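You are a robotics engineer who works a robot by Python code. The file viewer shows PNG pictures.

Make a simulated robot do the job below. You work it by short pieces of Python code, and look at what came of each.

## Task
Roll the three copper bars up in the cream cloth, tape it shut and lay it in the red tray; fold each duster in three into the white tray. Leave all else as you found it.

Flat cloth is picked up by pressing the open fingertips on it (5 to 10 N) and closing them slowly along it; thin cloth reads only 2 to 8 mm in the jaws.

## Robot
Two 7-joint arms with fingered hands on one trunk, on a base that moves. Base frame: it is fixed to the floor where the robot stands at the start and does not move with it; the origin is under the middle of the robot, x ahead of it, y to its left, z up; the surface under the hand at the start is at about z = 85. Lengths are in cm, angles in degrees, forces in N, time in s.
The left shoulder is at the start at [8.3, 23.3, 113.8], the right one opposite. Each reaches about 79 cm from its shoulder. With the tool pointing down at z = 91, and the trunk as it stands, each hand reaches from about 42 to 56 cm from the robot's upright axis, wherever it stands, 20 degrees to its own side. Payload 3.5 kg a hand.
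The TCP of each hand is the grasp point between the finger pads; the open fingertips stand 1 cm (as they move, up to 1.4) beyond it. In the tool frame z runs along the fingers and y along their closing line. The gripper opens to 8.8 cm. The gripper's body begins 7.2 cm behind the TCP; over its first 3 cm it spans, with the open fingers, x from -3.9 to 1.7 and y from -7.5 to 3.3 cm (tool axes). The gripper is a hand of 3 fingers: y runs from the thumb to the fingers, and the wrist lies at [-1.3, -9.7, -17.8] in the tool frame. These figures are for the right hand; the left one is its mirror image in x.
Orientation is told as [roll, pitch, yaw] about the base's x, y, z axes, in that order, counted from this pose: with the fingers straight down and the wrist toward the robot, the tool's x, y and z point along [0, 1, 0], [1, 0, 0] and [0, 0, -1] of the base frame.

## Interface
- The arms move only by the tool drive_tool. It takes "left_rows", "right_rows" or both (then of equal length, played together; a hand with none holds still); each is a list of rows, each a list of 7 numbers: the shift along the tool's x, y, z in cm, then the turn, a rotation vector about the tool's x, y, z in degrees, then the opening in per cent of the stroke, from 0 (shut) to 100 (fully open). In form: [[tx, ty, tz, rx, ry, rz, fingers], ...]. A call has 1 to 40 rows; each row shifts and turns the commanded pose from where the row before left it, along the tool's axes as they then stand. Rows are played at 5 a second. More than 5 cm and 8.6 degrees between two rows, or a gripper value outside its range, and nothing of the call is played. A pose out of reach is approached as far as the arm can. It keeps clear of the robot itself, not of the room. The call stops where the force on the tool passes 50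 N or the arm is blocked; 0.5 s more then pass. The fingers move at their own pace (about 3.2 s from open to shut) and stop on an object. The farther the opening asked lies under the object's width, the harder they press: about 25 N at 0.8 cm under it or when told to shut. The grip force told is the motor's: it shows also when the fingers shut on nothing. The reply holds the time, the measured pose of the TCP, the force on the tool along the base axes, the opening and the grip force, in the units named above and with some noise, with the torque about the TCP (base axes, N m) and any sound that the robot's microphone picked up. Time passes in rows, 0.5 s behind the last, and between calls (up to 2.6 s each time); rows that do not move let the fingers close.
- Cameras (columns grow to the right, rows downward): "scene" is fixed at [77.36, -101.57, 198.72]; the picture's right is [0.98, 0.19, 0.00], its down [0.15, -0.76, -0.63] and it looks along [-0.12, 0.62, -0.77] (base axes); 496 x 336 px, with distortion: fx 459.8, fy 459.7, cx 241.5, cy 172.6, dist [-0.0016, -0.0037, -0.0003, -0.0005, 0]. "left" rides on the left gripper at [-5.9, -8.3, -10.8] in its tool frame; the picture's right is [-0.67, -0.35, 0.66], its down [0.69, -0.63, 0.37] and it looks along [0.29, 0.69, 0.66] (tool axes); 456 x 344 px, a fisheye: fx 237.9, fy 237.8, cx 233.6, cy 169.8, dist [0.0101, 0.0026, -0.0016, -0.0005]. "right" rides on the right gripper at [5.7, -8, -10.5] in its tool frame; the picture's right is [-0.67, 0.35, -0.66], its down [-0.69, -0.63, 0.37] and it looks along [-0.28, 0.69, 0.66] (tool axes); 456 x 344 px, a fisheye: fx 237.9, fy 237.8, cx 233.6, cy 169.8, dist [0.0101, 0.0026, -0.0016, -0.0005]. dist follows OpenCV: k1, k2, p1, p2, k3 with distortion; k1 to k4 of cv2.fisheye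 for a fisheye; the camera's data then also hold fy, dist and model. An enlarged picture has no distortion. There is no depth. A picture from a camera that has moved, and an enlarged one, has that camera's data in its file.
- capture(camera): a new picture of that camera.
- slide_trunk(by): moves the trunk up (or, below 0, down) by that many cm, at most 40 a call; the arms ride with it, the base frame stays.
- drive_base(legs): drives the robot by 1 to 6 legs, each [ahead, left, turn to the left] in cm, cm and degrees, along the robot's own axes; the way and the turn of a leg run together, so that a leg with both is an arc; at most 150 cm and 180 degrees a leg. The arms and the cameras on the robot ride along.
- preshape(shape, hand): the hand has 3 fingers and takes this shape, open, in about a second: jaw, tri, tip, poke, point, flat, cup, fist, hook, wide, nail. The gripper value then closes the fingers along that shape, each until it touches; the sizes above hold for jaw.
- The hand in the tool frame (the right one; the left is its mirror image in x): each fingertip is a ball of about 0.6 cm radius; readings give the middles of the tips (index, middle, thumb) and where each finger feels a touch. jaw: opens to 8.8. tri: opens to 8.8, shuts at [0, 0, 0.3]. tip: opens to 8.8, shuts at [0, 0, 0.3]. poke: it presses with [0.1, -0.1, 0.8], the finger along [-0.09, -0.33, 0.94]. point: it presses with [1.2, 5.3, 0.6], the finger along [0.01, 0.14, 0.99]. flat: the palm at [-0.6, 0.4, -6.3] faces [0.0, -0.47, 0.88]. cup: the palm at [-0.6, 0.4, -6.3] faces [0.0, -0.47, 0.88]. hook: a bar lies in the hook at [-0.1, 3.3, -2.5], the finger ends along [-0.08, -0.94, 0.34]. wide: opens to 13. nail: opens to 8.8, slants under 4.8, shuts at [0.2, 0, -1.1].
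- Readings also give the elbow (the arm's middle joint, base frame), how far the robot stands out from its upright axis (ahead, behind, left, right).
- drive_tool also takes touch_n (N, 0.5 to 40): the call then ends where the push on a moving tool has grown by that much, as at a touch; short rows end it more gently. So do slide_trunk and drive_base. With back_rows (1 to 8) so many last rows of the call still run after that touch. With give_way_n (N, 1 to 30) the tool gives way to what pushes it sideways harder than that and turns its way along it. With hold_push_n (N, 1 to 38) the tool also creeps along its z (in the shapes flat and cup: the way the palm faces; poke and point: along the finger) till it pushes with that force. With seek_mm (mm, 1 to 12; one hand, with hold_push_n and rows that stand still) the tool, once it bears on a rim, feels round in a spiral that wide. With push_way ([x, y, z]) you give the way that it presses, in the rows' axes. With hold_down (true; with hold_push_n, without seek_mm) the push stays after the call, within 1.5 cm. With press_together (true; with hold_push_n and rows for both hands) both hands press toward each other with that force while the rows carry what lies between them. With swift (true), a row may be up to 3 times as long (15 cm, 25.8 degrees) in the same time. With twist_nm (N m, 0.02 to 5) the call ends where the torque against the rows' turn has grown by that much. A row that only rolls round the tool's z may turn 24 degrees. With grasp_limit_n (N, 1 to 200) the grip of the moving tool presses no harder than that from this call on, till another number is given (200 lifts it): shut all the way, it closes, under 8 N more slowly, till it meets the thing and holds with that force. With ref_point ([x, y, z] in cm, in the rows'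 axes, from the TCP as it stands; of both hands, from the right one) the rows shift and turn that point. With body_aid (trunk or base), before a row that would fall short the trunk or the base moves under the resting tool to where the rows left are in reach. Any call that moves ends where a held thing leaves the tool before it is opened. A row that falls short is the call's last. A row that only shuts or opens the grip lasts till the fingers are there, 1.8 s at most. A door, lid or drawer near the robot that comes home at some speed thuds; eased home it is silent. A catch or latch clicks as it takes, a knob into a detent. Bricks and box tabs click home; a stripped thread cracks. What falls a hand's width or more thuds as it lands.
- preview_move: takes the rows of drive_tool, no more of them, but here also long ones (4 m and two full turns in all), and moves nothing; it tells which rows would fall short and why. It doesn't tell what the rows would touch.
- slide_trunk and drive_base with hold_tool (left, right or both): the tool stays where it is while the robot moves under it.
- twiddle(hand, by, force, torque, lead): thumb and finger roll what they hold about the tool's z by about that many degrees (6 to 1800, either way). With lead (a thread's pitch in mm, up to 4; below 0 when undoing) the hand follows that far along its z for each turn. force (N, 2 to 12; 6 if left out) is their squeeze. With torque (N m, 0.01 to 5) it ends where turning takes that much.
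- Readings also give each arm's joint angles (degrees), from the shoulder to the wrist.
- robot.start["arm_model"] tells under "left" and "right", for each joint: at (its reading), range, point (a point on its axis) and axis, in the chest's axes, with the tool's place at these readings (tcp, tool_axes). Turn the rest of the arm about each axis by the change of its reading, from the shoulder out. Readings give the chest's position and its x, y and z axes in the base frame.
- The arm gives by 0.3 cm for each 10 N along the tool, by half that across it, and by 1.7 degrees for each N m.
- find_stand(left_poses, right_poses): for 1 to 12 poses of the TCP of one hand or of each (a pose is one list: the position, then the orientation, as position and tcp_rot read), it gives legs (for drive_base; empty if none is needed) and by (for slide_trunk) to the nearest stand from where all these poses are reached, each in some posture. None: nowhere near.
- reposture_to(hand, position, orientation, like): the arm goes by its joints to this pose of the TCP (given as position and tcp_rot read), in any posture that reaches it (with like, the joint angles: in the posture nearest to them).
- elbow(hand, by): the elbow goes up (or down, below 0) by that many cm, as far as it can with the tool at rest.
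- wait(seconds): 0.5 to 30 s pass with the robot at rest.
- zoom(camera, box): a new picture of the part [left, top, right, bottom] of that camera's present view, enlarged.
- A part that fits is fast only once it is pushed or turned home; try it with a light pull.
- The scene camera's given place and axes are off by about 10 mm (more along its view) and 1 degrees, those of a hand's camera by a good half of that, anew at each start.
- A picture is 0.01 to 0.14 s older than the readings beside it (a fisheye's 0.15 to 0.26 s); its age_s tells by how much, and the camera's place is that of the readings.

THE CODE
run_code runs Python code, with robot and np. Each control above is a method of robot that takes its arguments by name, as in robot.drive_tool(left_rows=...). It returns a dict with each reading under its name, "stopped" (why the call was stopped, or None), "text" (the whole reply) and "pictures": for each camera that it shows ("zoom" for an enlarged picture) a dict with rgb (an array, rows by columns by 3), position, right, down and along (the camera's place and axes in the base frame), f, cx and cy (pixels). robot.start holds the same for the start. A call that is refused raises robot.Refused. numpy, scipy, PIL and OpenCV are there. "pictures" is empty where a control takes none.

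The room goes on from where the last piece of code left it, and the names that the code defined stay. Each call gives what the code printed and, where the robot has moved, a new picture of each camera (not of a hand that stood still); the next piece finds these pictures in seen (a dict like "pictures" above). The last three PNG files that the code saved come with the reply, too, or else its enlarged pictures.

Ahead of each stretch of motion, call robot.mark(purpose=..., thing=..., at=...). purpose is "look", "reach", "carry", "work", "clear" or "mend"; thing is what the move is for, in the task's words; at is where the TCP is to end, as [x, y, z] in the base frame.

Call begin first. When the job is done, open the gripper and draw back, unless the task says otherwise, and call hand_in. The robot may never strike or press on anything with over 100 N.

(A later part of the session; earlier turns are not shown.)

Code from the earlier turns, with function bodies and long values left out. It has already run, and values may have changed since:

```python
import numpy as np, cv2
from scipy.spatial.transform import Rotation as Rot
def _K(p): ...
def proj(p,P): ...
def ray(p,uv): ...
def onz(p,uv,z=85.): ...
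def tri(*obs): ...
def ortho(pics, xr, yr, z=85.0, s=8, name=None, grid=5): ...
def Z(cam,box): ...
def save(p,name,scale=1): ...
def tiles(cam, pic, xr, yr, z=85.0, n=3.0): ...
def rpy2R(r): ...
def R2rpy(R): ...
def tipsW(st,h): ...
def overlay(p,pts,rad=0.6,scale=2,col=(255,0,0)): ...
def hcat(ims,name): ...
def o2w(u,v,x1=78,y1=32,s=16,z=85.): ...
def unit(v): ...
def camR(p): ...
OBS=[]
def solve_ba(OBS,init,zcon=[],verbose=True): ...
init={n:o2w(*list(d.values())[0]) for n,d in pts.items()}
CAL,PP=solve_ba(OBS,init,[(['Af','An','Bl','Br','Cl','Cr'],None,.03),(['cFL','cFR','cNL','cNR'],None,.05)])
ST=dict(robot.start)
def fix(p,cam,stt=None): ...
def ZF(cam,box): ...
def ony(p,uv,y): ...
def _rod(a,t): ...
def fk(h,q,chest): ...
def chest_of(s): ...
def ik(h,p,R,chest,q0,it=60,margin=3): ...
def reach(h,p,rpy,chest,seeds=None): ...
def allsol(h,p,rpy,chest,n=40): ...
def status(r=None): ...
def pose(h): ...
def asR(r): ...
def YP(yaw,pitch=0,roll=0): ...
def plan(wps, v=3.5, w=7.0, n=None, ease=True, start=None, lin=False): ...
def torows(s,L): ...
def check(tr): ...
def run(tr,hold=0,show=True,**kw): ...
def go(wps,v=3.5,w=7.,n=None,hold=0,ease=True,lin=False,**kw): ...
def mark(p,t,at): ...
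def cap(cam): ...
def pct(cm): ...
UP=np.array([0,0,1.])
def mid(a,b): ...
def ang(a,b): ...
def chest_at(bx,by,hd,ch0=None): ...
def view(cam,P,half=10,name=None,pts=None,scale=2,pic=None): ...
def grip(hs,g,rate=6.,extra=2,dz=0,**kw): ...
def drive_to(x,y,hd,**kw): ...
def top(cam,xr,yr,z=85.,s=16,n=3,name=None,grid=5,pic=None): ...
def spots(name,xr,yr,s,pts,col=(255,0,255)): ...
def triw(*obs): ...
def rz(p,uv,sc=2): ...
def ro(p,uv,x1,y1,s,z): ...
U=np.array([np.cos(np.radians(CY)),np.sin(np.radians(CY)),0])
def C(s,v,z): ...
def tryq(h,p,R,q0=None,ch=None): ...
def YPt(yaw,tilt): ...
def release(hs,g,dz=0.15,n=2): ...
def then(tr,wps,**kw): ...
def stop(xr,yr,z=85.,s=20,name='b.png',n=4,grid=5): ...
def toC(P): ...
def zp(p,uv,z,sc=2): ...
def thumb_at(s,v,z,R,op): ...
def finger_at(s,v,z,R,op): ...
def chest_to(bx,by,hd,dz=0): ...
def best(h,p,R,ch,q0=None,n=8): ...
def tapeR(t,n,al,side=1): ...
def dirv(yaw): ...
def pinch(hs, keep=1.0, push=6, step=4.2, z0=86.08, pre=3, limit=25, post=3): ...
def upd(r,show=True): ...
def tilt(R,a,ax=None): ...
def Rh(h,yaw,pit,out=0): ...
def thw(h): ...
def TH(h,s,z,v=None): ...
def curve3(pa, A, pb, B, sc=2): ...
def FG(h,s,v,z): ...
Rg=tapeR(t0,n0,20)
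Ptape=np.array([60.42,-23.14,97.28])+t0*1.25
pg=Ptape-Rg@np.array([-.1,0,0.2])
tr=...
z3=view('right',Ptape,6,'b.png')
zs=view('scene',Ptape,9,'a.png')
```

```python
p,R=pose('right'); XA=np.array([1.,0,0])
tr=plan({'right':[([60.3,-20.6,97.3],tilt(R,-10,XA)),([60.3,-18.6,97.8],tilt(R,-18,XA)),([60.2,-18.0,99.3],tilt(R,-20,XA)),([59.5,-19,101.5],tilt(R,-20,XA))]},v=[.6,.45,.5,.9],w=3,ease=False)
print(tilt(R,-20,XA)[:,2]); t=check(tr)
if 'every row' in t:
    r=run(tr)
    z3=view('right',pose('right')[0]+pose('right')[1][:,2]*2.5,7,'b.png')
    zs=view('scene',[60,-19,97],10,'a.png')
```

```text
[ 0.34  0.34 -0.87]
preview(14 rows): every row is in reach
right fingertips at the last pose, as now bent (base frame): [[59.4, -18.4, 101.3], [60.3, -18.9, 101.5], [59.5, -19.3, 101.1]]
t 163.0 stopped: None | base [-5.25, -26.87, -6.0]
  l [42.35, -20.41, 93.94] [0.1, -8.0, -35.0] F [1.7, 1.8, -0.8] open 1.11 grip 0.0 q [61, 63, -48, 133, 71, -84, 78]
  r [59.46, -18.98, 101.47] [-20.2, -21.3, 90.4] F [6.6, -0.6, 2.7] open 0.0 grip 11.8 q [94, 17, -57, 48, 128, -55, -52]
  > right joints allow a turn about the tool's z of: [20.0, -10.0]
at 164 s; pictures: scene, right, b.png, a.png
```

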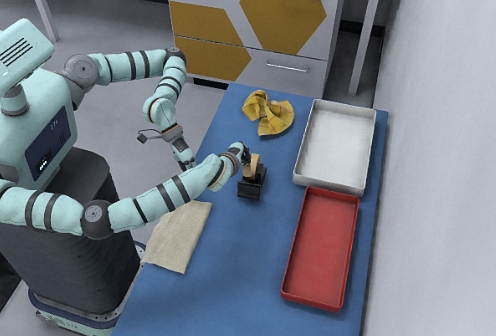

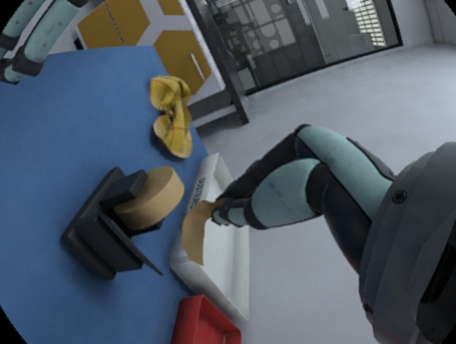

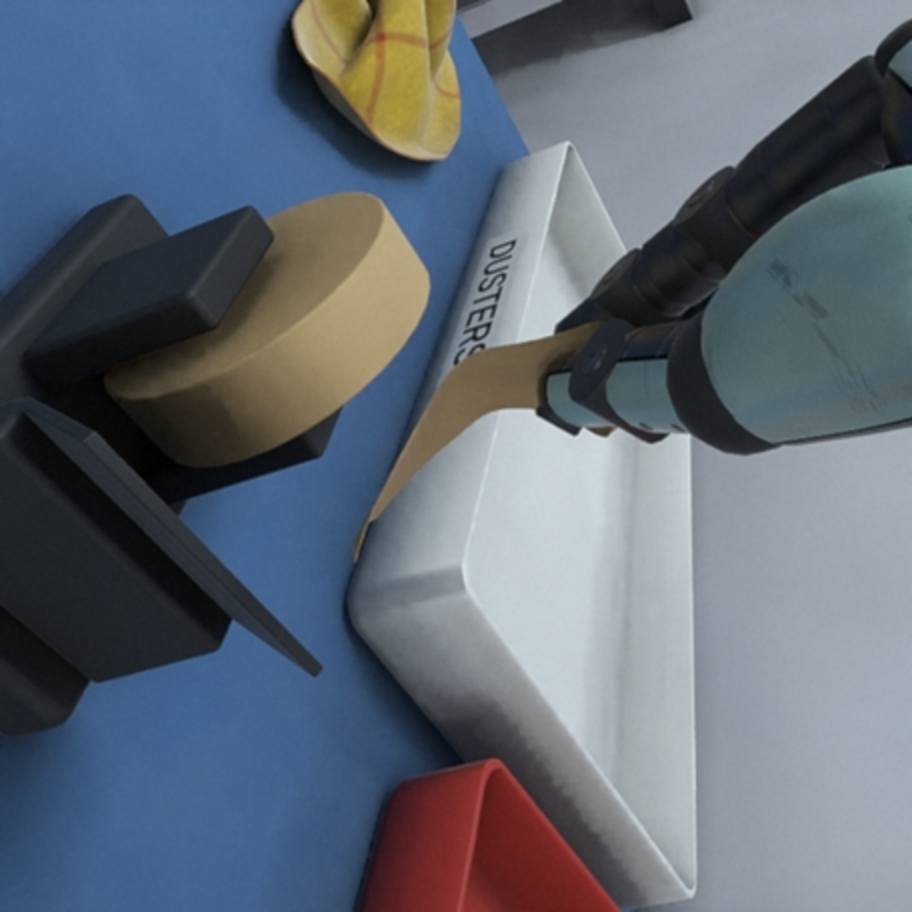

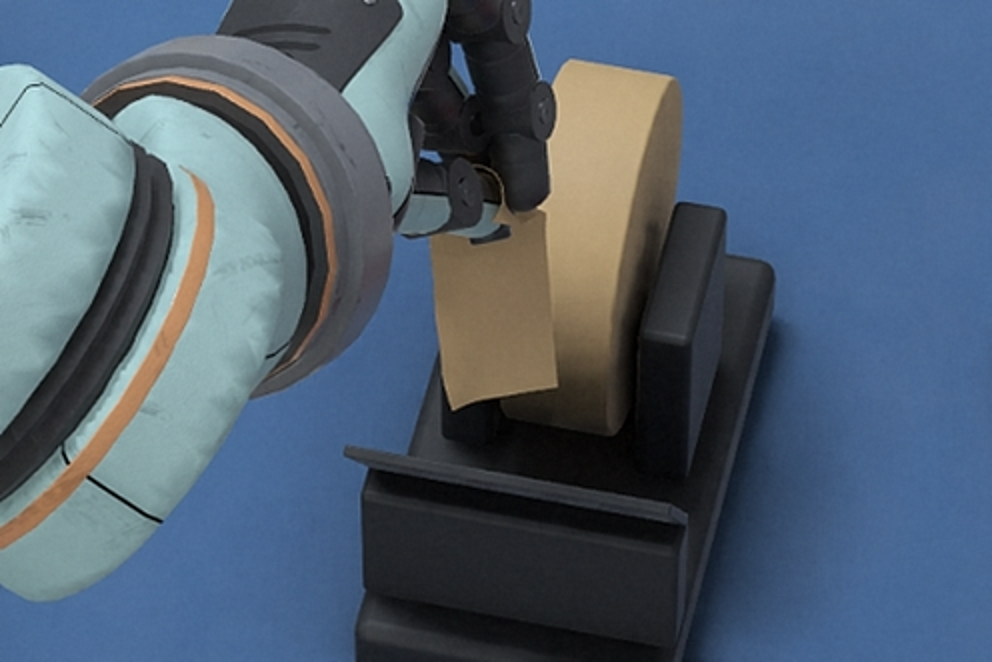

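```python
p,R=pose('right')
for a,b in [((452,410),(356,560)),((557,387),(370,522)),((452,410),(370,522)),((557,387),(356,560))]:
    X,e=triw(rz(zs,a),rz(z3,b)); print(X,e,R.T@(X-p))
def curve3z(pa,A,pb,B,zr,sc=2):
    B=np.array(B,float); Bd=np.concatenate([np.linspace(B[i],B[i+1],60) for i in range(len(B)-1)]); out=[]
    for uv in A:
        pos,w=rz(pa,uv,sc); zz=np.linspace(*zr,200); X=pos+((zz-pos[2])/w[2])[:,None]*w
        q=(proj(pb,X)+.5)*sc; d=np.linalg.norm(q[:,None]-Bd[None],axis=2).min(1); i=d.argmin(); out.append((X[i],d[i]))
    return out
print('near edge')
for X,d in curve3z(zs,[(430,240),(435,290),(441,350),(452,410)],z3,[(560,335),(500,346),(460,365),(425,410),(395,465),(370,522),(356,560)],(95,102)): print(X,R.T@(X-p),round(d,1))
print('far edge')
for X,d in curve3z(zs,[(546,212),(549,270),(553,330),(557,387)],z3,[(540,408),(495,410),(455,435),(410,480),(370,522)],(95,102)): print(X,R.T@(X-p),round(d,1))
```

```text
[ 59.52 -21.73  97.74] [0.04 0.04] [ 0.82 -3.92  2.34]
[ 61.24 -19.38  96.15] [0.12 0.12] [-0.01 -2.31  5.12]
[ 59.44 -21.39  97.74] [0.32 0.32] [ 0.93 -3.6   2.43]
[ 61.32 -19.81  96.18] [0.21 0.21] [-0.14 -2.71  4.98]
near edge
[ 58.54 -19.08  99.68] [ 1.43 -0.74  1.21] 0.5
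[ 58.77 -19.72  98.9 ] [ 1.39 -1.62  1.75] 0.5
[ 59.09 -20.72  98.27] [ 1.17 -2.78  2.07] 0.9
[ 59.53 -21.76  97.71] [ 0.82 -3.96  2.36] 6.5
far edge
[ 60.72 -18.07  99.89] [-0.57  0.27  2.13] 5.0
[ 60.81 -18.09  98.1 ] [-0.07 -0.4   3.72] 0.5
[ 61.03 -18.75  97.01] [-0.01 -1.41  4.52] 0.3
[ 61.26 -19.45  96.06] [-0.   -2.42  5.19] 14.0
at 164 s; pictures: none, as the robot has not moved
```

```python
z2=view('left',[60,-19.8,98.5],5,'c.png')
z3=view('right',[60.3,-20,97.8],3.5,'b.png')
```

```text
at 164 s; pictures: c.png, b.png
```

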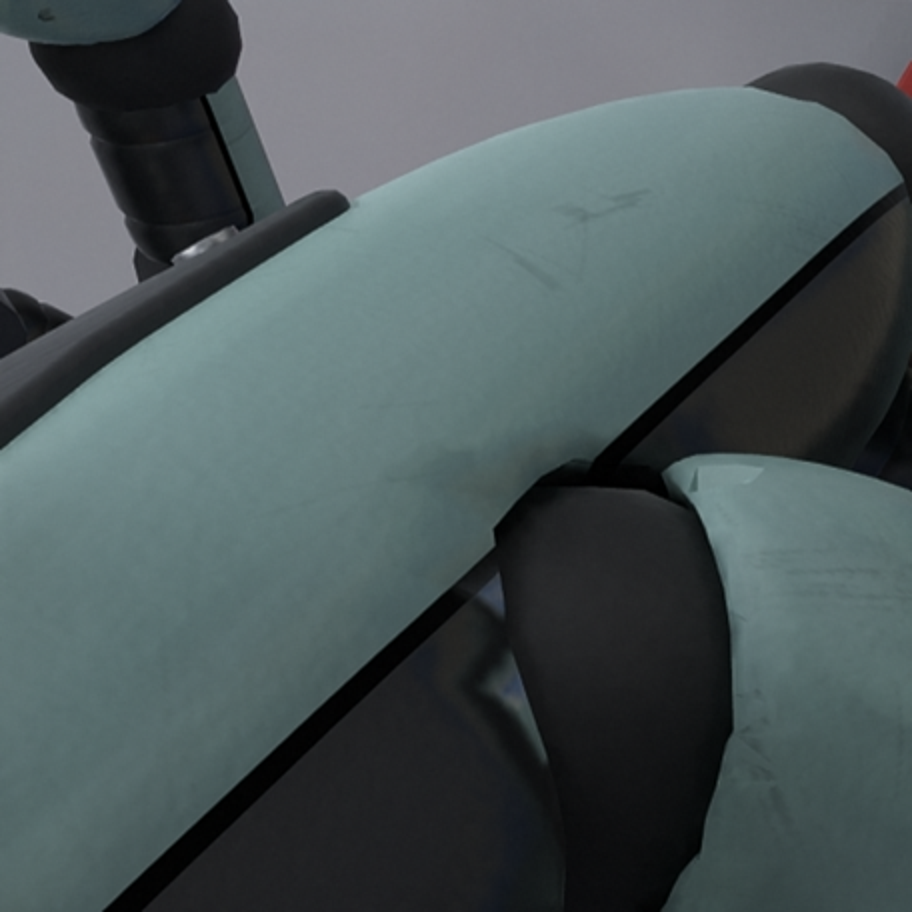

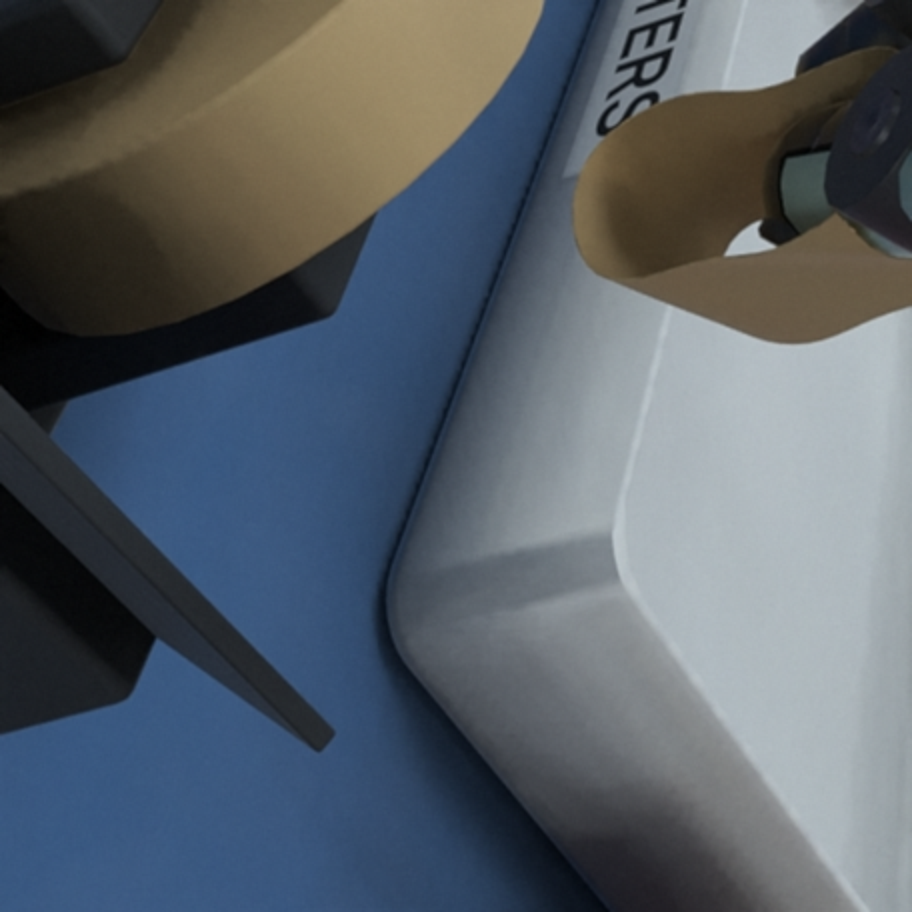

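```python
z3=view('right',pose('right')[0]+pose('right')[1]@np.array([0,-1,1.5]),5,'b.png')
zs=view('scene',[60,-19,99],8,'a.png')
r=robot.wait(seconds=1.0); upd(r)
z4=view('right',pose('right')[0]+pose('right')[1]@np.array([0,-1,1.5]),5,'c.png')
print(ST['right_fingertips'])
```

```text
t 164.7 stopped: None | base [-5.25, -26.88, -6.0]
  l [42.35, -20.4, 93.95] [0.1, -8.0, -35.0] F [1.9, 1.7, -0.4] open 1.11 grip 0.1 q [61, 63, -48, 133, 71, -84, 78]
  r [59.45, -18.97, 101.51] [-20.2, -21.3, 90.4] F [6.8, -0.5, 2.1] open 0.0 grip 12.3 q [94, 17, -57, 48, 128, -55, -52]
[[0.23, 0.52, 0.32], [-0.83, 0.12, 0.3], [-0.13, -0.45, 0.26]]
at 165 s; pictures: scene, b.png, a.png, c.png
```

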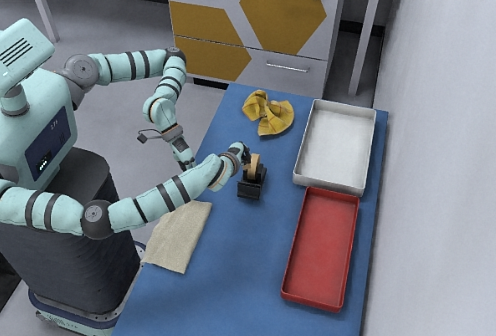

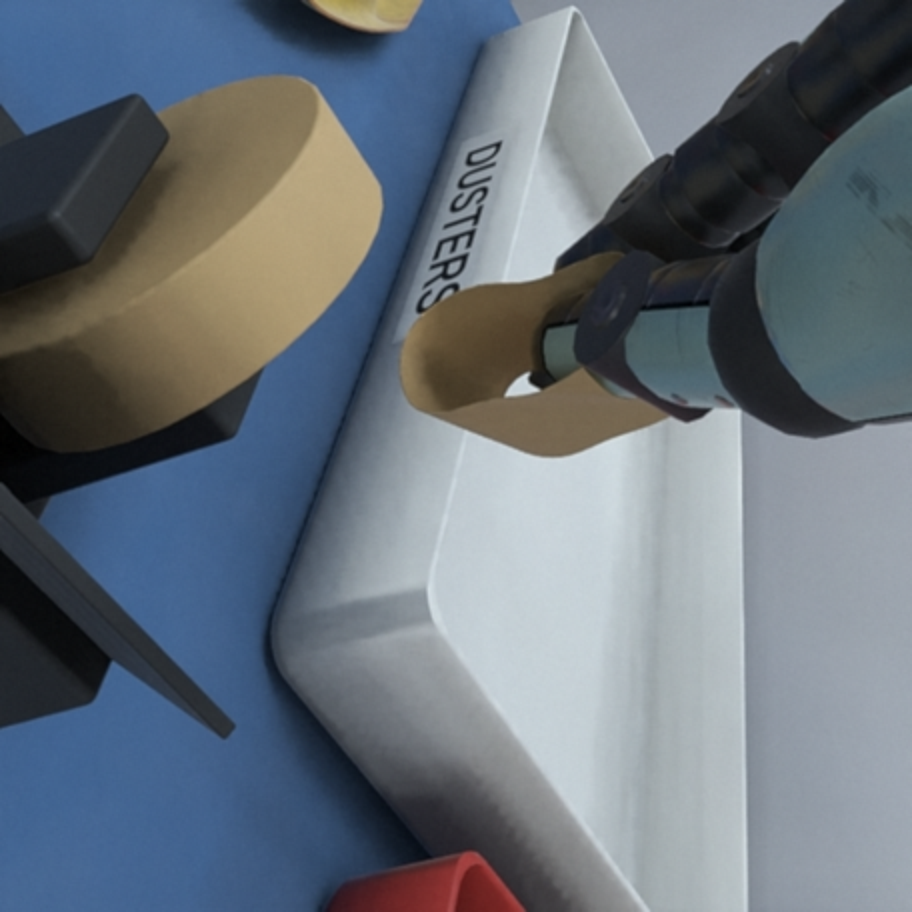

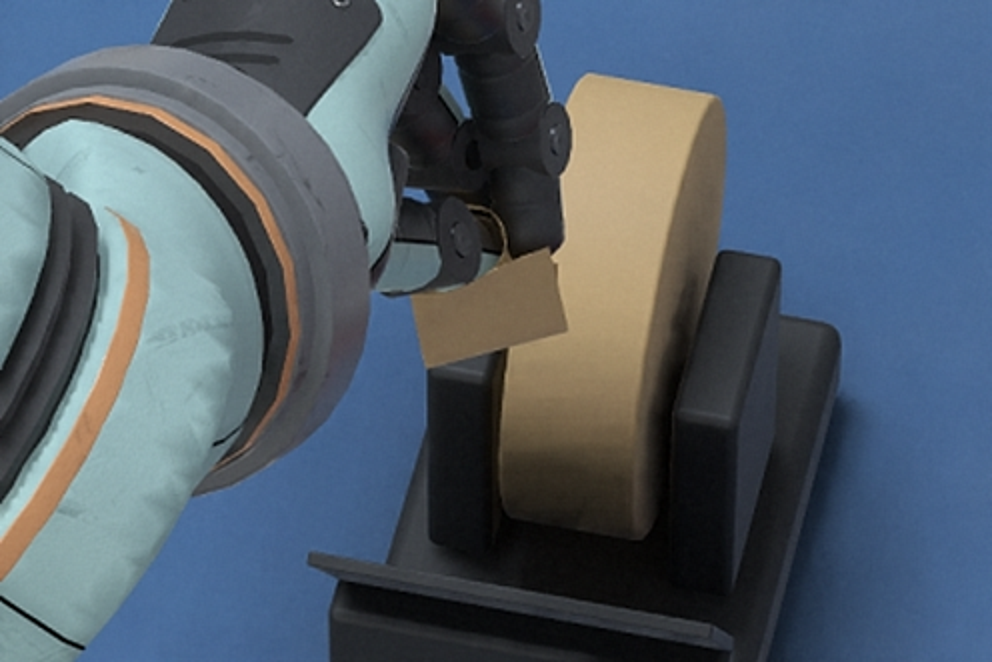

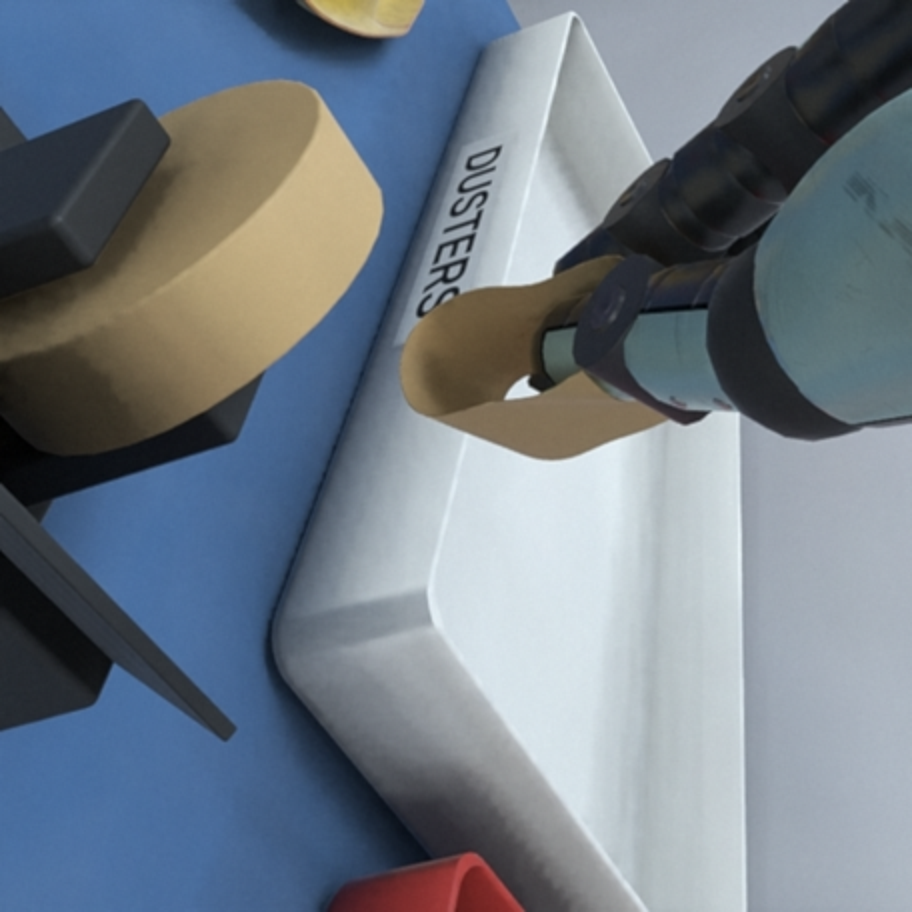

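```python
Rlay=YPt(10,-30)
tgt=C(1,-3,96.5)
mark('carry','tape',tgt)
tr=plan({'right':[([54,-28,102],YP(65,-25,-10)),([47,-34,99],YP(25,-28)),(tgt,Rlay)]},v=2.5,w=6); t=check(tr)
if 'every row' in t:
    r=run(tr)
    Pt=pose('right')[0]+pose('right')[1]@np.array([0,-1,1.2])
    z3=view('right',Pt,4,'b.png')
    zs=view('scene',Pt,7,'a.png')
    z2=view('left',Pt,4,'c.png')
```

```text
preview(16 rows): every row is in reach
right fingertips at the last pose, as now bent (base frame): [[43.1, -35.2, 96.4], [42.7, -36.2, 96.4], [42.2, -35.5, 96.0]]
t 169.0 stopped: None | base [-5.25, -26.87, -6.0]
  l [42.37, -20.4, 93.94] [0.0, -8.0, -35.0] F [2.8, 4.8, -0.5] open 1.11 grip 0.1 q [61, 63, -48, 133, 71, -84, 77]
  r [42.45, -35.37, 96.49] [-5.8, -29.4, 5.9] F [2.7, 1.6, 0.9] open 0.0 grip 12.2 q [72, 40, -66, 132, 50, -124, 122]
  > right joints allow a turn about the tool's z of: [60.0, -330.0]
at 169 s; pictures: scene, right, b.png, a.png, c.png
```

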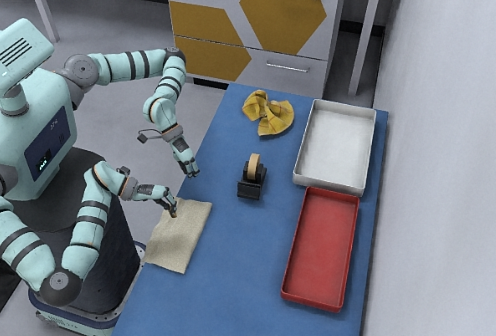

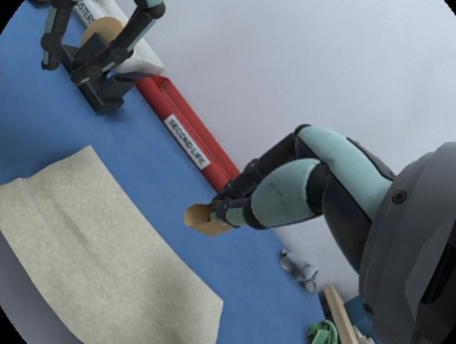

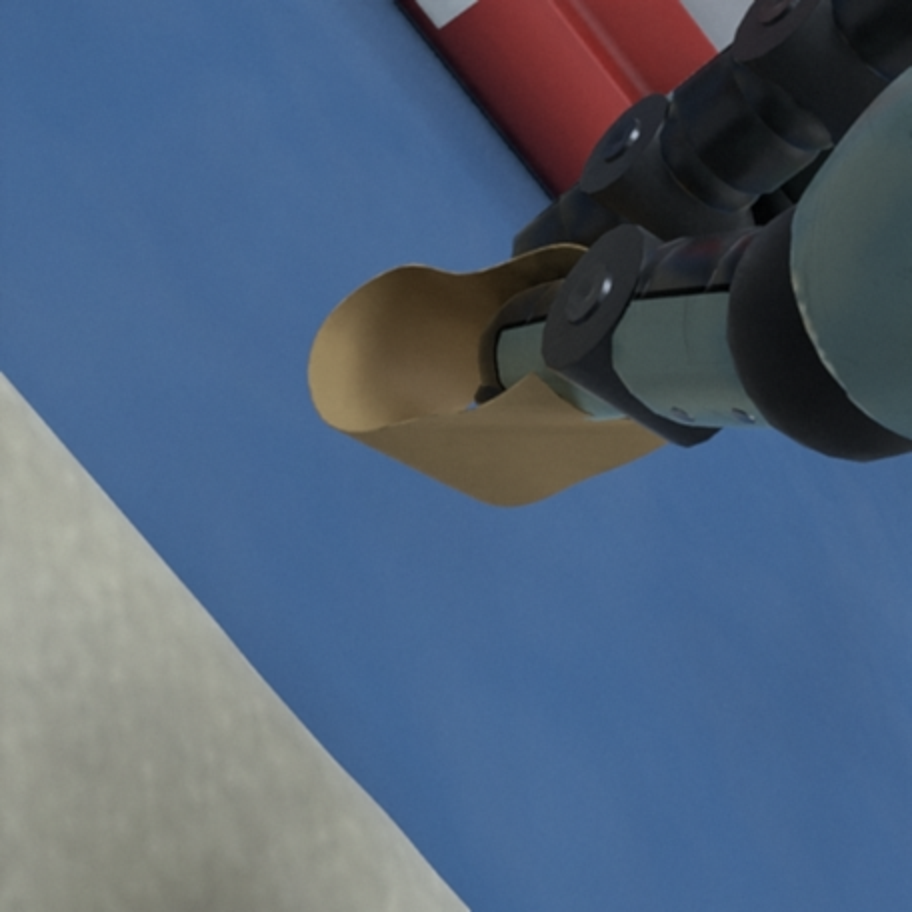

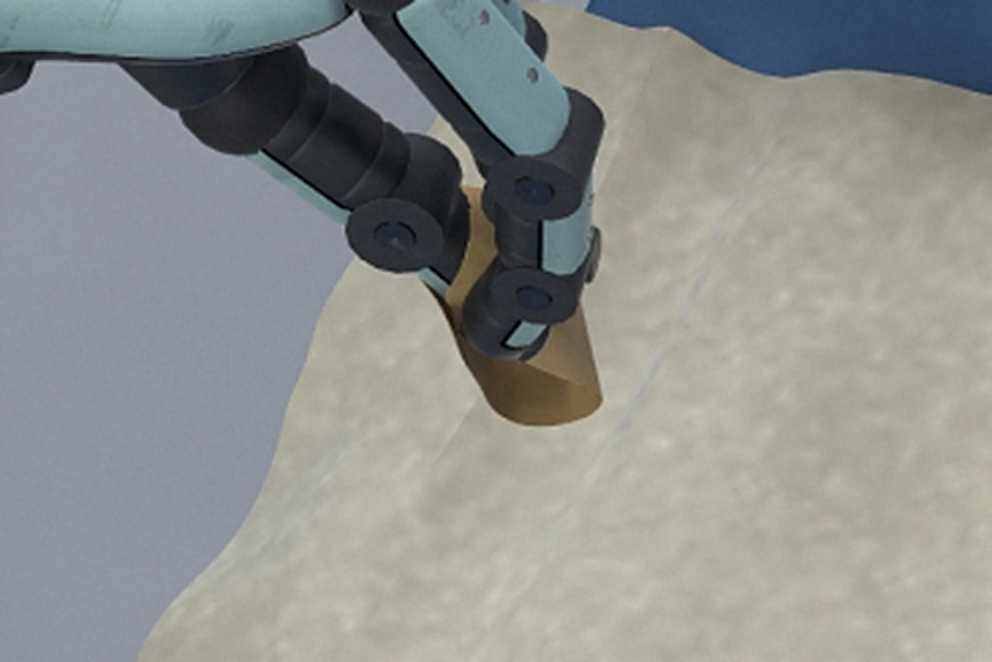

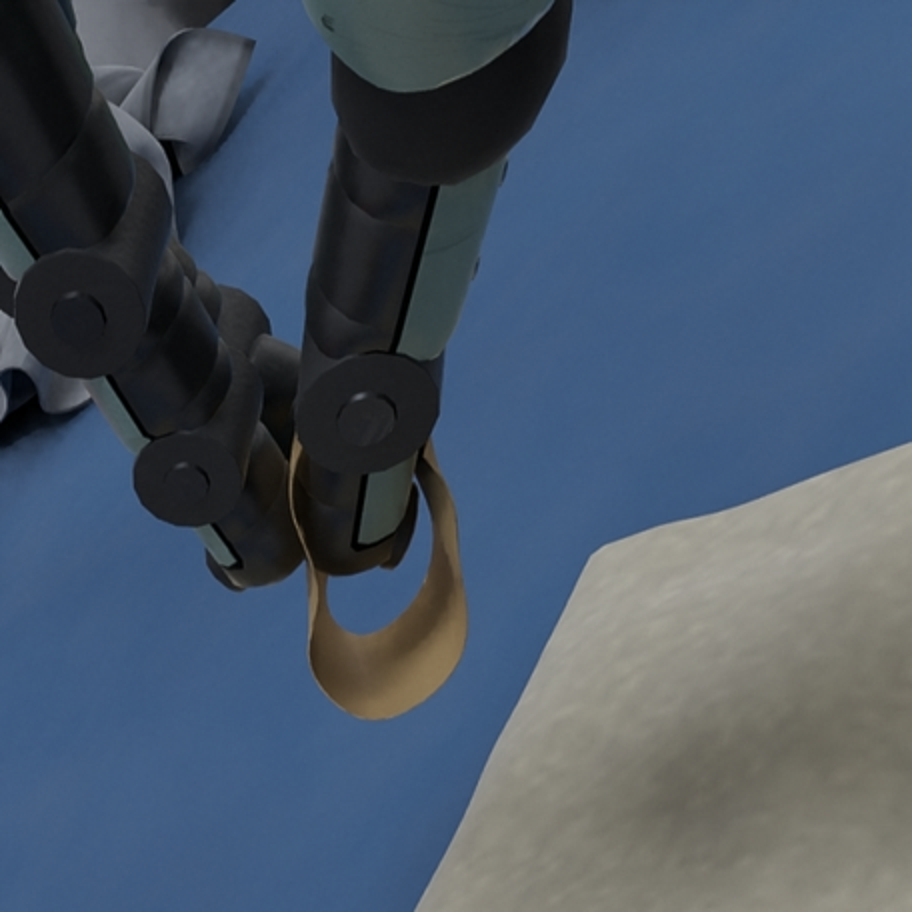

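```python
mark('mend','tape',pose('right')[0])
r=upd(robot.drive_tool(right_rows=[[0,0,0,0,0,0,0]]*4,grasp_limit_n=4))
print(ST['right_fingertips'])
z3=view('right',Pt,3,'b.png')
z2=view('left',Pt,3,'c.png')
```

```text
t 170.2 stopped: None | base [-5.25, -26.88, -6.0]
  l [42.38, -20.41, 93.93] [0.0, -8.0, -35.0] F [2.5, 2.4, -0.2] open 1.11 grip 0.1 q [61, 63, -48, 133, 71, -84, 77]
  r [42.46, -35.4, 96.47] [-5.8, -29.4, 5.9] F [4.3, 1.5, 1.6] open 0.0 grip 3.9 q [72, 40, -66, 132, 50, -124, 122]
  > right joints allow a turn about the tool's z of: [60.0, -330.0]
[[0.56, 0.39, 0.41], [-0.9, 0.01, 0.22], [0.01, -0.5, 0.38]]
at 170 s; pictures: scene, b.png, c.png
```

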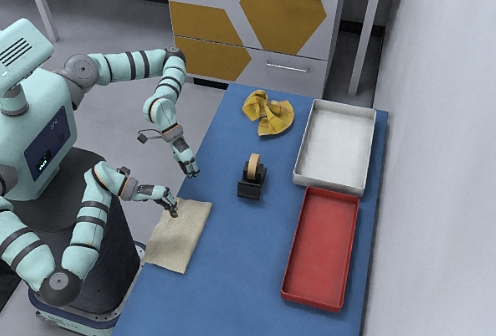

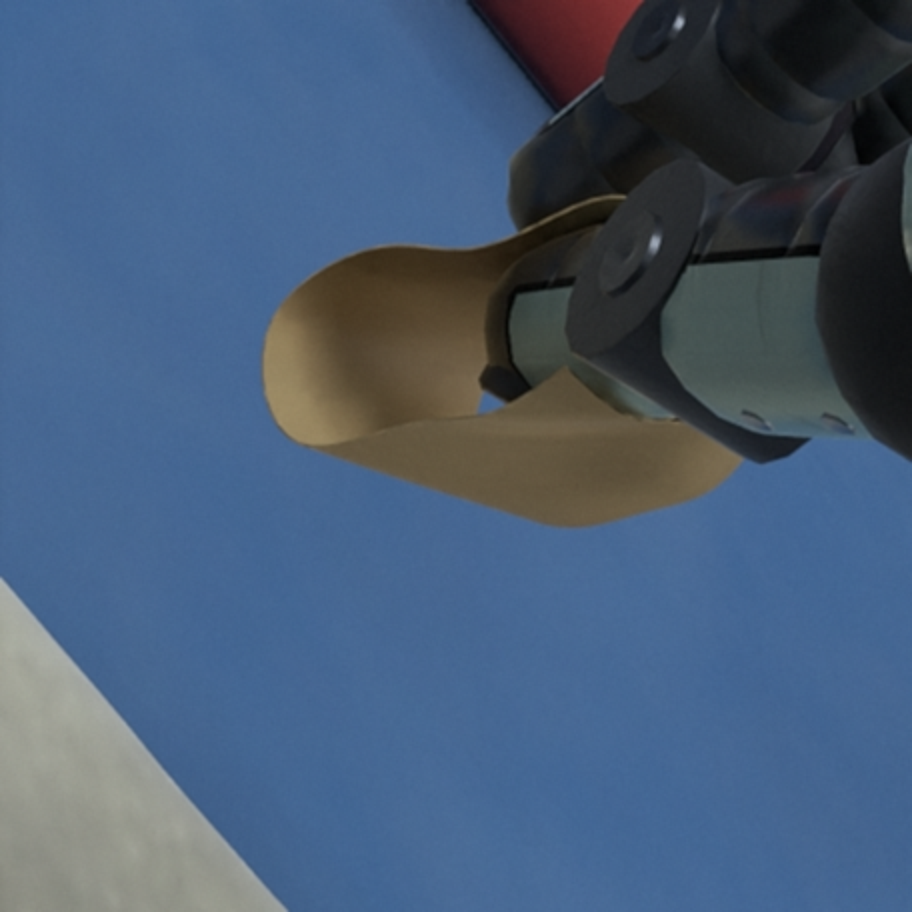

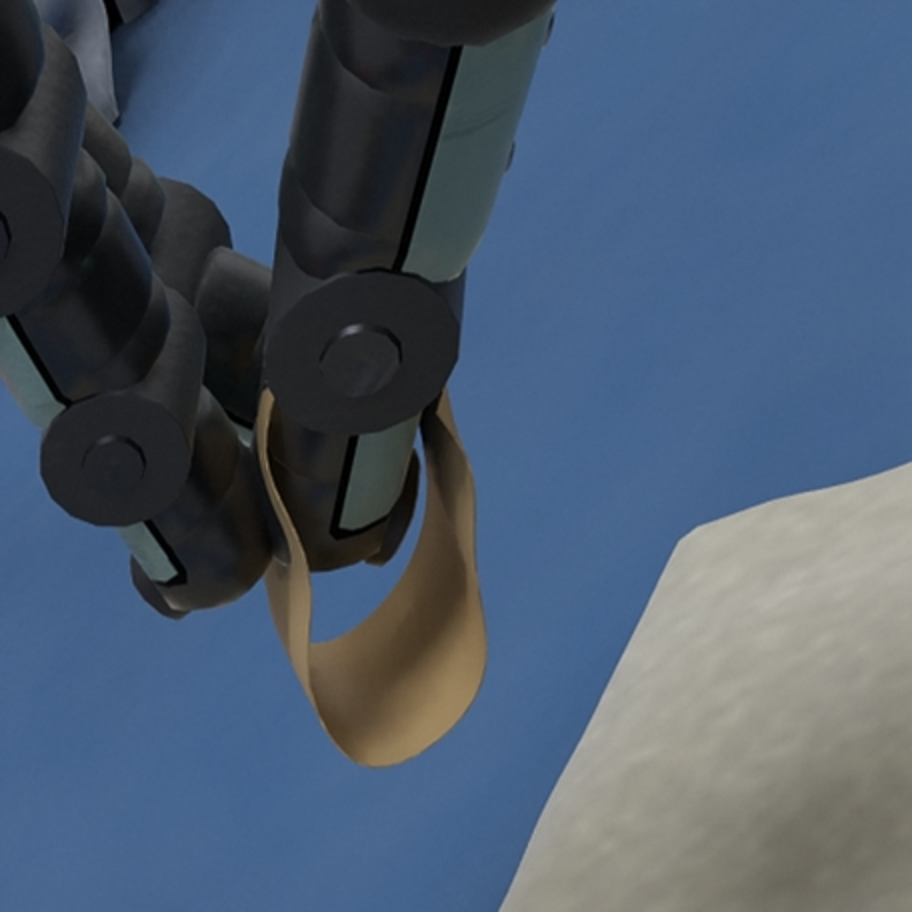

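```python
def curve3d(pa,A,pb,B,P0,half=4,sc=2):
    B=np.array(B,float); Bd=np.concatenate([np.linspace(B[i],B[i+1],60) for i in range(len(B)-1)]); out=[]
    for uv in A:
        pos,w=rz(pa,uv,sc); d0=np.linalg.norm(P0-pos); X=pos+np.linspace(d0-half,d0+half,300)[:,None]*w
        q=(proj(pb,X)+.5)*sc; d=np.linalg.norm(q[:,None]-Bd[None],axis=2).min(1)
        idx=[i for i in range(1,299) if d[i]<=d[i-1] and d[i]<d[i+1] and d[i]<12]; out.append([X[i] for i in idx])
    return out
p,R=pose('right')
A=[(590,200),(520,232),(460,249),(380,246),(310,275),(268,335),(266,400),(310,445),(400,425),(490,410),(568,370)]
B=[(268,392),(275,490),(305,570),(308,690),(340,745),(375,767),(440,740),(483,680),(478,570),(465,460),(445,395)]
for a,Xs in zip(A,curve3d(z3,A,z2,B,Pt)): print(a,[(R.T@(X-p)).round(2) for X in Xs])
print('IP joint',R.T@(triw(rz(z3,(635,255)),rz(z2,(360,360)))[0]-p))
print('left cam in right tool',R.T@(z2['position']-p))
```

```text
(590, 200) [array([ 0.88, -0.16, -0.49])]
(520, 232) [array([ 0.91, -0.21,  0.23])]
(460, 249) [array([ 1.87, -1.79, -1.43]), array([ 1.07, -0.37,  0.62])]
(380, 246) [array([ 2.21, -1.97, -1.19]), array([ 1.38, -0.42,  1.17])]
(310, 275) [array([ 2.27, -2.05, -0.59]), array([ 1.49, -0.58,  1.8 ])]
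(268, 335) [array([ 1.99, -1.99,  0.35]), array([ 1.32, -0.81,  2.4 ])]
(266, 400) [array([ 1.49, -1.88,  1.17]), array([ 0.94, -1.01,  2.77])]
(310, 445) [array([ 0.94, -1.74,  1.51]), array([ 0.06, -0.47,  3.85])]
(400, 425) [array([ 0.79, -1.67,  0.66]), array([-0.49,  0.14,  3.78])]
(490, 410) [array([ 0.56, -1.54,  0.02]), array([-0.76,  0.29,  2.94])]
(568, 370) [array([-0.67,  0.31,  1.83])]
IP joint [ 0.76 -0.81 -1.09]
left cam in right tool [ 15.31  -5.23 -13.13]
at 170 s; pictures: none, as the robot has not moved
```

```python
PL=tipsW(ST,'left')[2]
za=view('right',PL+UP*1.5,5,'a.png',tipsW(ST,'left'))
zb=view('left',PL+UP*1.5,4,'b.png',tipsW(ST,'left'))
zc=view('scene',PL+UP*1.5,8,'c.png',tipsW(ST,'left'))
```

```text
at 170 s; pictures: a.png, b.png, c.png
```

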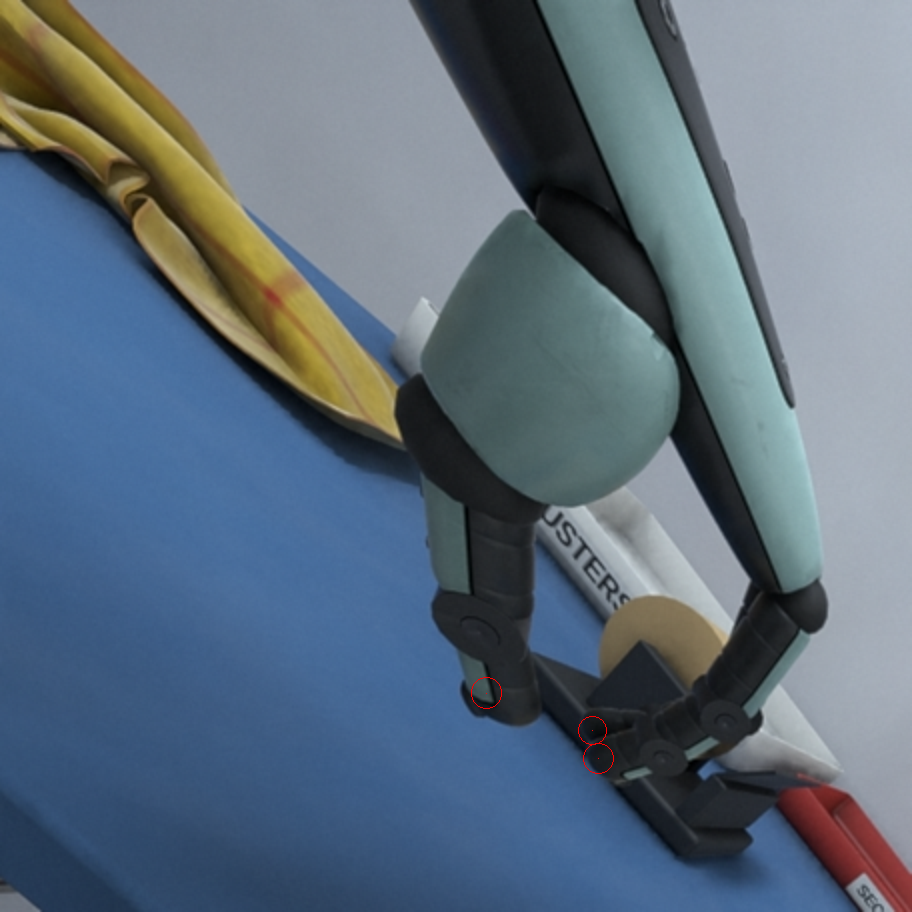

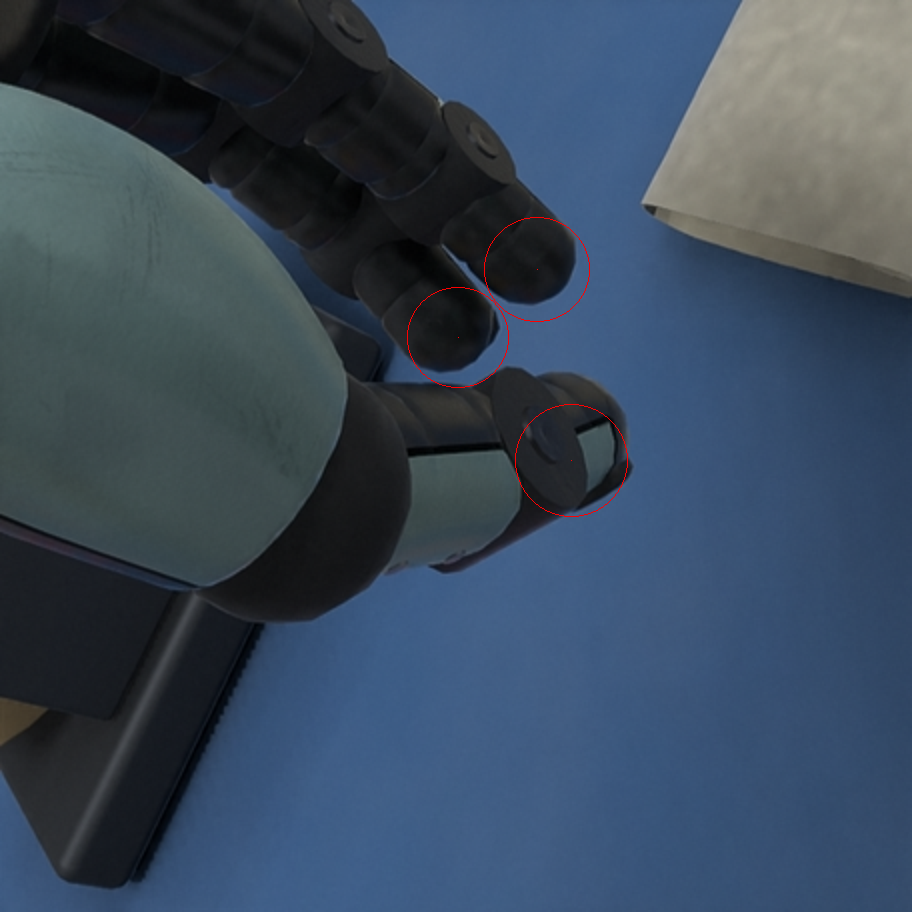

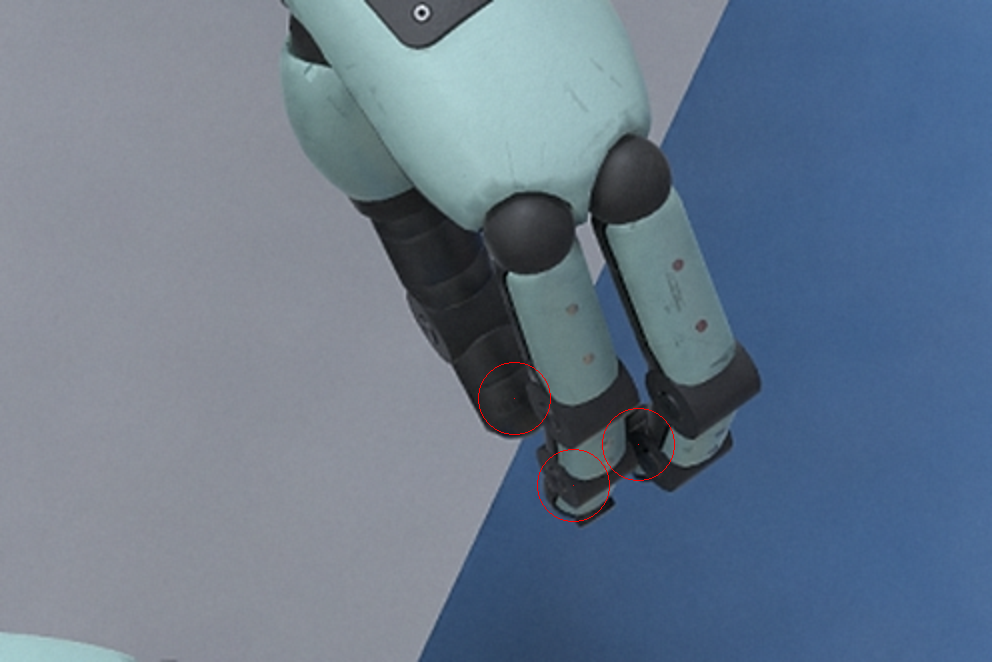

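```python
def addobs(p,uv,P,sg,sc=2):
    raw=p['raw']; w=ray(raw,(np.array(uv)+.5)/sc-.5); d=np.linalg.norm((P if not isinstance(P,str) else init[P])-raw['position'])
    OBS.append((p['cam'],raw['position'],p['F'],w,P,sg/d))
TL=tipsW(ST,'left'); TR=tipsW(ST,'right')
addobs(za,(509,693),TL[2],.08); addobs(za,(607,757),TL[0],.1)
addobs(zb,(529,258),TL[0],.08); addobs(zb,(449,327),TL[1],.08)
addobs(z2,(213,548),TR[0],.08); addobs(z2,(328,510),TR[2],.1)
addobs(zc,(512,402),TL[2],.1)
init.update(PP)
CAL,PP=solve_ba(OBS,init,[(['Af','An','Bl','Br','Cl','Cr'],85.7,.05),(['cFL','cFR','cNL','cNR'],85.1,.06)])
def refix(p):
    cam=p['cam']; raw=p['raw']; F=p['F']; q=dict(p); Rm=Rot.from_rotvec(F@CAL[cam][3:]).as_matrix()
    q['position']=np.array(raw['position'])+F@CAL[cam][:3]
    for k in ['right','down','along']: q[k]=Rm@np.array(raw[k])
    return q
za,zb,zc,z2,z3=[refix(a) for a in (za,zb,zc,z2,z3)]
print([(proj(za,TL)+.5)*2,(proj(z2,TR)+.5)*2])
pl,Rl=pose('left')
X,e=triw(rz(za,(478,633)),rz(zb,(541,435)),rz(zc,(425,322))); print('IP',Rl.T@(X-pl),e,ST['left_fingertips'])
for a,Xs in zip(A,curve3d(z3,A,z2,B,Pt)): print(a,[(R.T@(X-p)).round(2) for X in Xs])
```

```text
rms 0.5270591240683976
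scene [-0.96  0.1   1.06] [-0.07  0.53  0.55]
right [ 0.23 -1.28 -1.35] [ 0.23 -0.27  0.02]
left [-0.77 -0.52 -0.63] [-0.6  -0.13 -0.04]
[array([[606.67, 759.04],
       [600.24, 731.94],
       [497.97, 694.77]]), array([[207.15, 536.64],
       [293.38, 379.31],
       [327.73, 477.72]])]
IP [-0.79 -2.07 -1.51] [0.09 0.01 0.08] [[-0.47, 1.06, 0.36], [0.85, 1.13, 0.36], [0.07, -1.19, 0.23]]
(590, 200) [array([ 0.97, -0.4 , -0.61])]
(520, 232) [array([ 1.86, -1.96, -1.95]), array([ 1.03, -0.51,  0.03])]
(460, 249) [array([ 2.01, -2.11, -1.65]), array([ 1.15, -0.6 ,  0.52])]
(380, 246) [array([ 2.32, -2.26, -1.36]), array([ 1.45, -0.63,  1.1 ])]
(310, 275) [array([ 2.37, -2.3 , -0.72]), array([ 1.62, -0.89,  1.56])]
(268, 335) [array([ 2.08, -2.24,  0.21]), array([ 1.51, -1.25,  1.93])]
(266, 400) [array([ 1.36, -1.78,  1.66]), array([ 1.34, -1.74,  1.73]), array([ 1.26, -1.62,  1.96])]
(310, 445) [array([ 1.02, -1.97,  1.39]), array([ 0.35, -1.01,  3.15])]
(400, 425) [array([ 0.89, -1.93,  0.5 ]), array([-0.38, -0.13,  3.56])]
(490, 410) [array([ 0.67, -1.81, -0.14]), array([-0.72,  0.11,  2.9 ])]
(568, 370) [array([ 0.66, -1.67, -0.85]), array([-0.55,  0.02,  1.63])]
at 170 s; pictures: none, as the robot has not moved
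```

```python
def spheres(h,p,R,op):
    a=np.radians(30-3.6*op); th=np.array([0,-op/2-.6,.3]); S=[(th,.6),(th-1.9*np.array([0,np.sin(a),np.cos(a)]),.85),([0,-3.4-.25*op,-4.2],1.2),([.3,-3.3,-6.5],1.8)]
    for x in (.5,-.9): S+=[([x,op/2+.6,.3],.6),([x,op*.45+1.75,-.7],.7),([x*1.2,op*.3+3.2,-2.5],.85),([x*1.2,2.4,-6],.85)]
    S+=[([-.8,.5,-7],2),([-1,-2.5,-9.5],2.3),([-1.3,-5.5,-12.2],3.9),([-1.3,-9.7,-17.8],5),([5.9,-8.7,-11.2],2.2)]
    c=np.array([s[0] for s in S],float); r=np.array([s[1] for s in S])
    if h=='left': c[:,0]*=-1
    return p+c@R.T,r
def gap(a,b,skipa=0,skipb=0):
    D=np.linalg.norm(a[0][skipa:,None]-b[0][None,skipb:],axis=2)-a[1][skipa:,None]-b[1][None,skipb:]; i=np.unravel_index(D.argmin(),D.shape); return round(D.min(),1),(i[0]+skipa,i[1]+skipb)
def tablegap(a,skip=0):
    c,r=a; e=c[:,0]-(40.3+.075*c[:,1]); dz=c[:,2]-85
    d=np.where(e>0,dz,np.where(dz>0,np.hypot(e,dz),-e))-r; return round(d[skip:].min(),1),int(d[skip:].argmin()+skip)
def rotax(ax,a): return Rot.from_rotvec(unit(ax)*np.radians(a)).as_matrix()
def leftR(d,ydir,op):
    a=np.radians(30-3.6*op); yy=unit(ydir-d*(d@ydir)); z=np.cos(a)*d-np.sin(a)*yy; y=np.sin(a)*d+np.cos(a)*yy
    return np.array([np.cross(y,z),y,z]).T
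def thumb_tcp(P,R,op): return P-R@np.array([0,-(op/2+.55),.25])
b=np.array(ST['robot x, y, heading']); OPL=4.5
for back in [6,10]:
  ch=chest_to(b[0]-back*U[0],b[1]-back*U[1],-6)
  for beta,rho in [(40,15),(40,0),(30,15)]:
    t=U*np.cos(np.radians(beta))-UP*np.sin(np.radians(beta)); Rr=rotax(t,rho)@tapeR(t,UP,20); pr=C(-5.8,-2.6,90.3)
    d=Rr@unit([-.94,0,.33]); Pin=pr+Rr@np.array([.6,-1.3,1.6])
    d2=unit(d-UP*.25)
    Rl=leftR(d2,U+UP*.4,OPL); pl=thumb_tcp(Pin,Rl,OPL)
    a=spheres('right',pr,Rr,0); c=spheres('left',pl,Rl,OPL); c2=spheres('left',pl+C(-1.3,-2,85.8)-Pin,Rl,OPL)
    print(back,beta,rho,'d',d.round(2),'gap',gap(a,c,0,1),tablegap(c2,2),best('right',pr,Rr,ch,n=3),best('left',pl,Rl,ch,n=3))
    print('   low right',best('right',C(-6.8,-2.6,86.3),tapeR(t,UP,20),ch,n=3))
```

```text
6 40 15 d [-0.27 -0.94 -0.19] gap (np.float64(0.8), (np.int64(0), np.int64(1))) (np.float64(0.3), 8) (array([  51.,   12.,  -68.,  108.,   24., -161.,  146.]), np.float64(0.0), array([ 14., -53.,  90.])) (array([ 49.,  34., -44.,  89., 114., -40.,  21.]), np.float64(0.01), array([21.,  6., 94.]))
   low right (array([  56.,   19.,  -83.,  108.,   22., -154.,  143.]), np.float64(0.0), array([ 16., -56.,  92.]))
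6 40 0 d [-0.11 -0.99  0.01] gap (np.float64(0.8), (np.int64(0), np.int64(1))) (np.float64(-1.7), 15) (array([  59.,   20.,  -78.,  113.,   27., -157.,  141.]), np.float64(0.01), array([ 17., -56.,  93.])) (array([ 41.,  32., -41.,  93., 118., -27.,   5.]), np.float64(0.0), array([18.,  7., 91.]))
   low right (array([  56.,   19.,  -83.,  108.,   22., -154.,  143.]), np.float64(0.0), array([ 16., -56.,  92.]))
6 30 15 d [-0.23 -0.95 -0.22] gap (np.float64(0.9), (np.int64(0), np.int64(1))) (np.float64(0.2), 8) (array([  52.,   14.,  -74.,  105.,   16., -161.,  153.]), np.float64(0.0), array([ 14., -54.,  90.])) (array([ 50.,  35., -44.,  91., 108., -38.,  25.]), np.float64(0.0), array([21.,  7., 94.]))
   low right (array([  54.,   18.,  -86.,  103.,   11., -154.,  147.]), np.float64(0.0), array([ 15., -56.,  91.]))
10 40 15 d [-0.27 -0.94 -0.19] gap (np.float64(0.8), (np.int64(0), np.int64(1))) (np.float64(0.3), 8) (array([  59.,   15.,  -70.,  102.,   29., -155.,  149.]), np.float64(0.01), array([ 13., -54.,  93.])) (array([ 53.,  30., -41.,  78., 120., -46.,  15.]), np.float64(0.0), array([19.,  4., 94.]))
   low right (array([  61.,   20.,  -82.,  103.,   22., -145.,  140.]), np.float64(0.0), array([ 14., -56.,  94.]))
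10 40 0 d [-0.11 -0.99  0.01] gap (np.float64(0.8), (np.int64(0), np.int64(1))) (np.float64(-1.7), 15) (array([  64.,   21.,  -79.,  107.,   27., -147.,  138.]), np.float64(0.0), array([ 15., -56.,  96.])) (array([ 44.,  27., -36.,  82., 123., -34.,   1.]), np.float64(0.02), array([15.,  4., 91.]))
   low right (array([  61.,   20.,  -82.,  103.,   22., -145.,  140.]), np.float64(0.0), array([ 14., -56.,  94.]))
10 30 15 d [-0.23 -0.95 -0.22] gap (np.float64(0.9), (np.int64(0), np.int64(1))) (np.float64(0.2), 8) (array([  58.,   15.,  -74.,   99.,   18., -153.,  152.]), np.float64(0.01), array([ 13., -54.,  93.])) (array([ 53.,  31., -42.,  79., 116., -44.,  18.]), np.float64(0.01), array([19.,  4., 95.]))
   low right (array([  59.,   18.,  -86.,   98.,   11., -145.,  145.]), np.float64(0.0), array([ 13., -55.,  93.]))
at 170 s; pictures: none, as the robot has not moved
```

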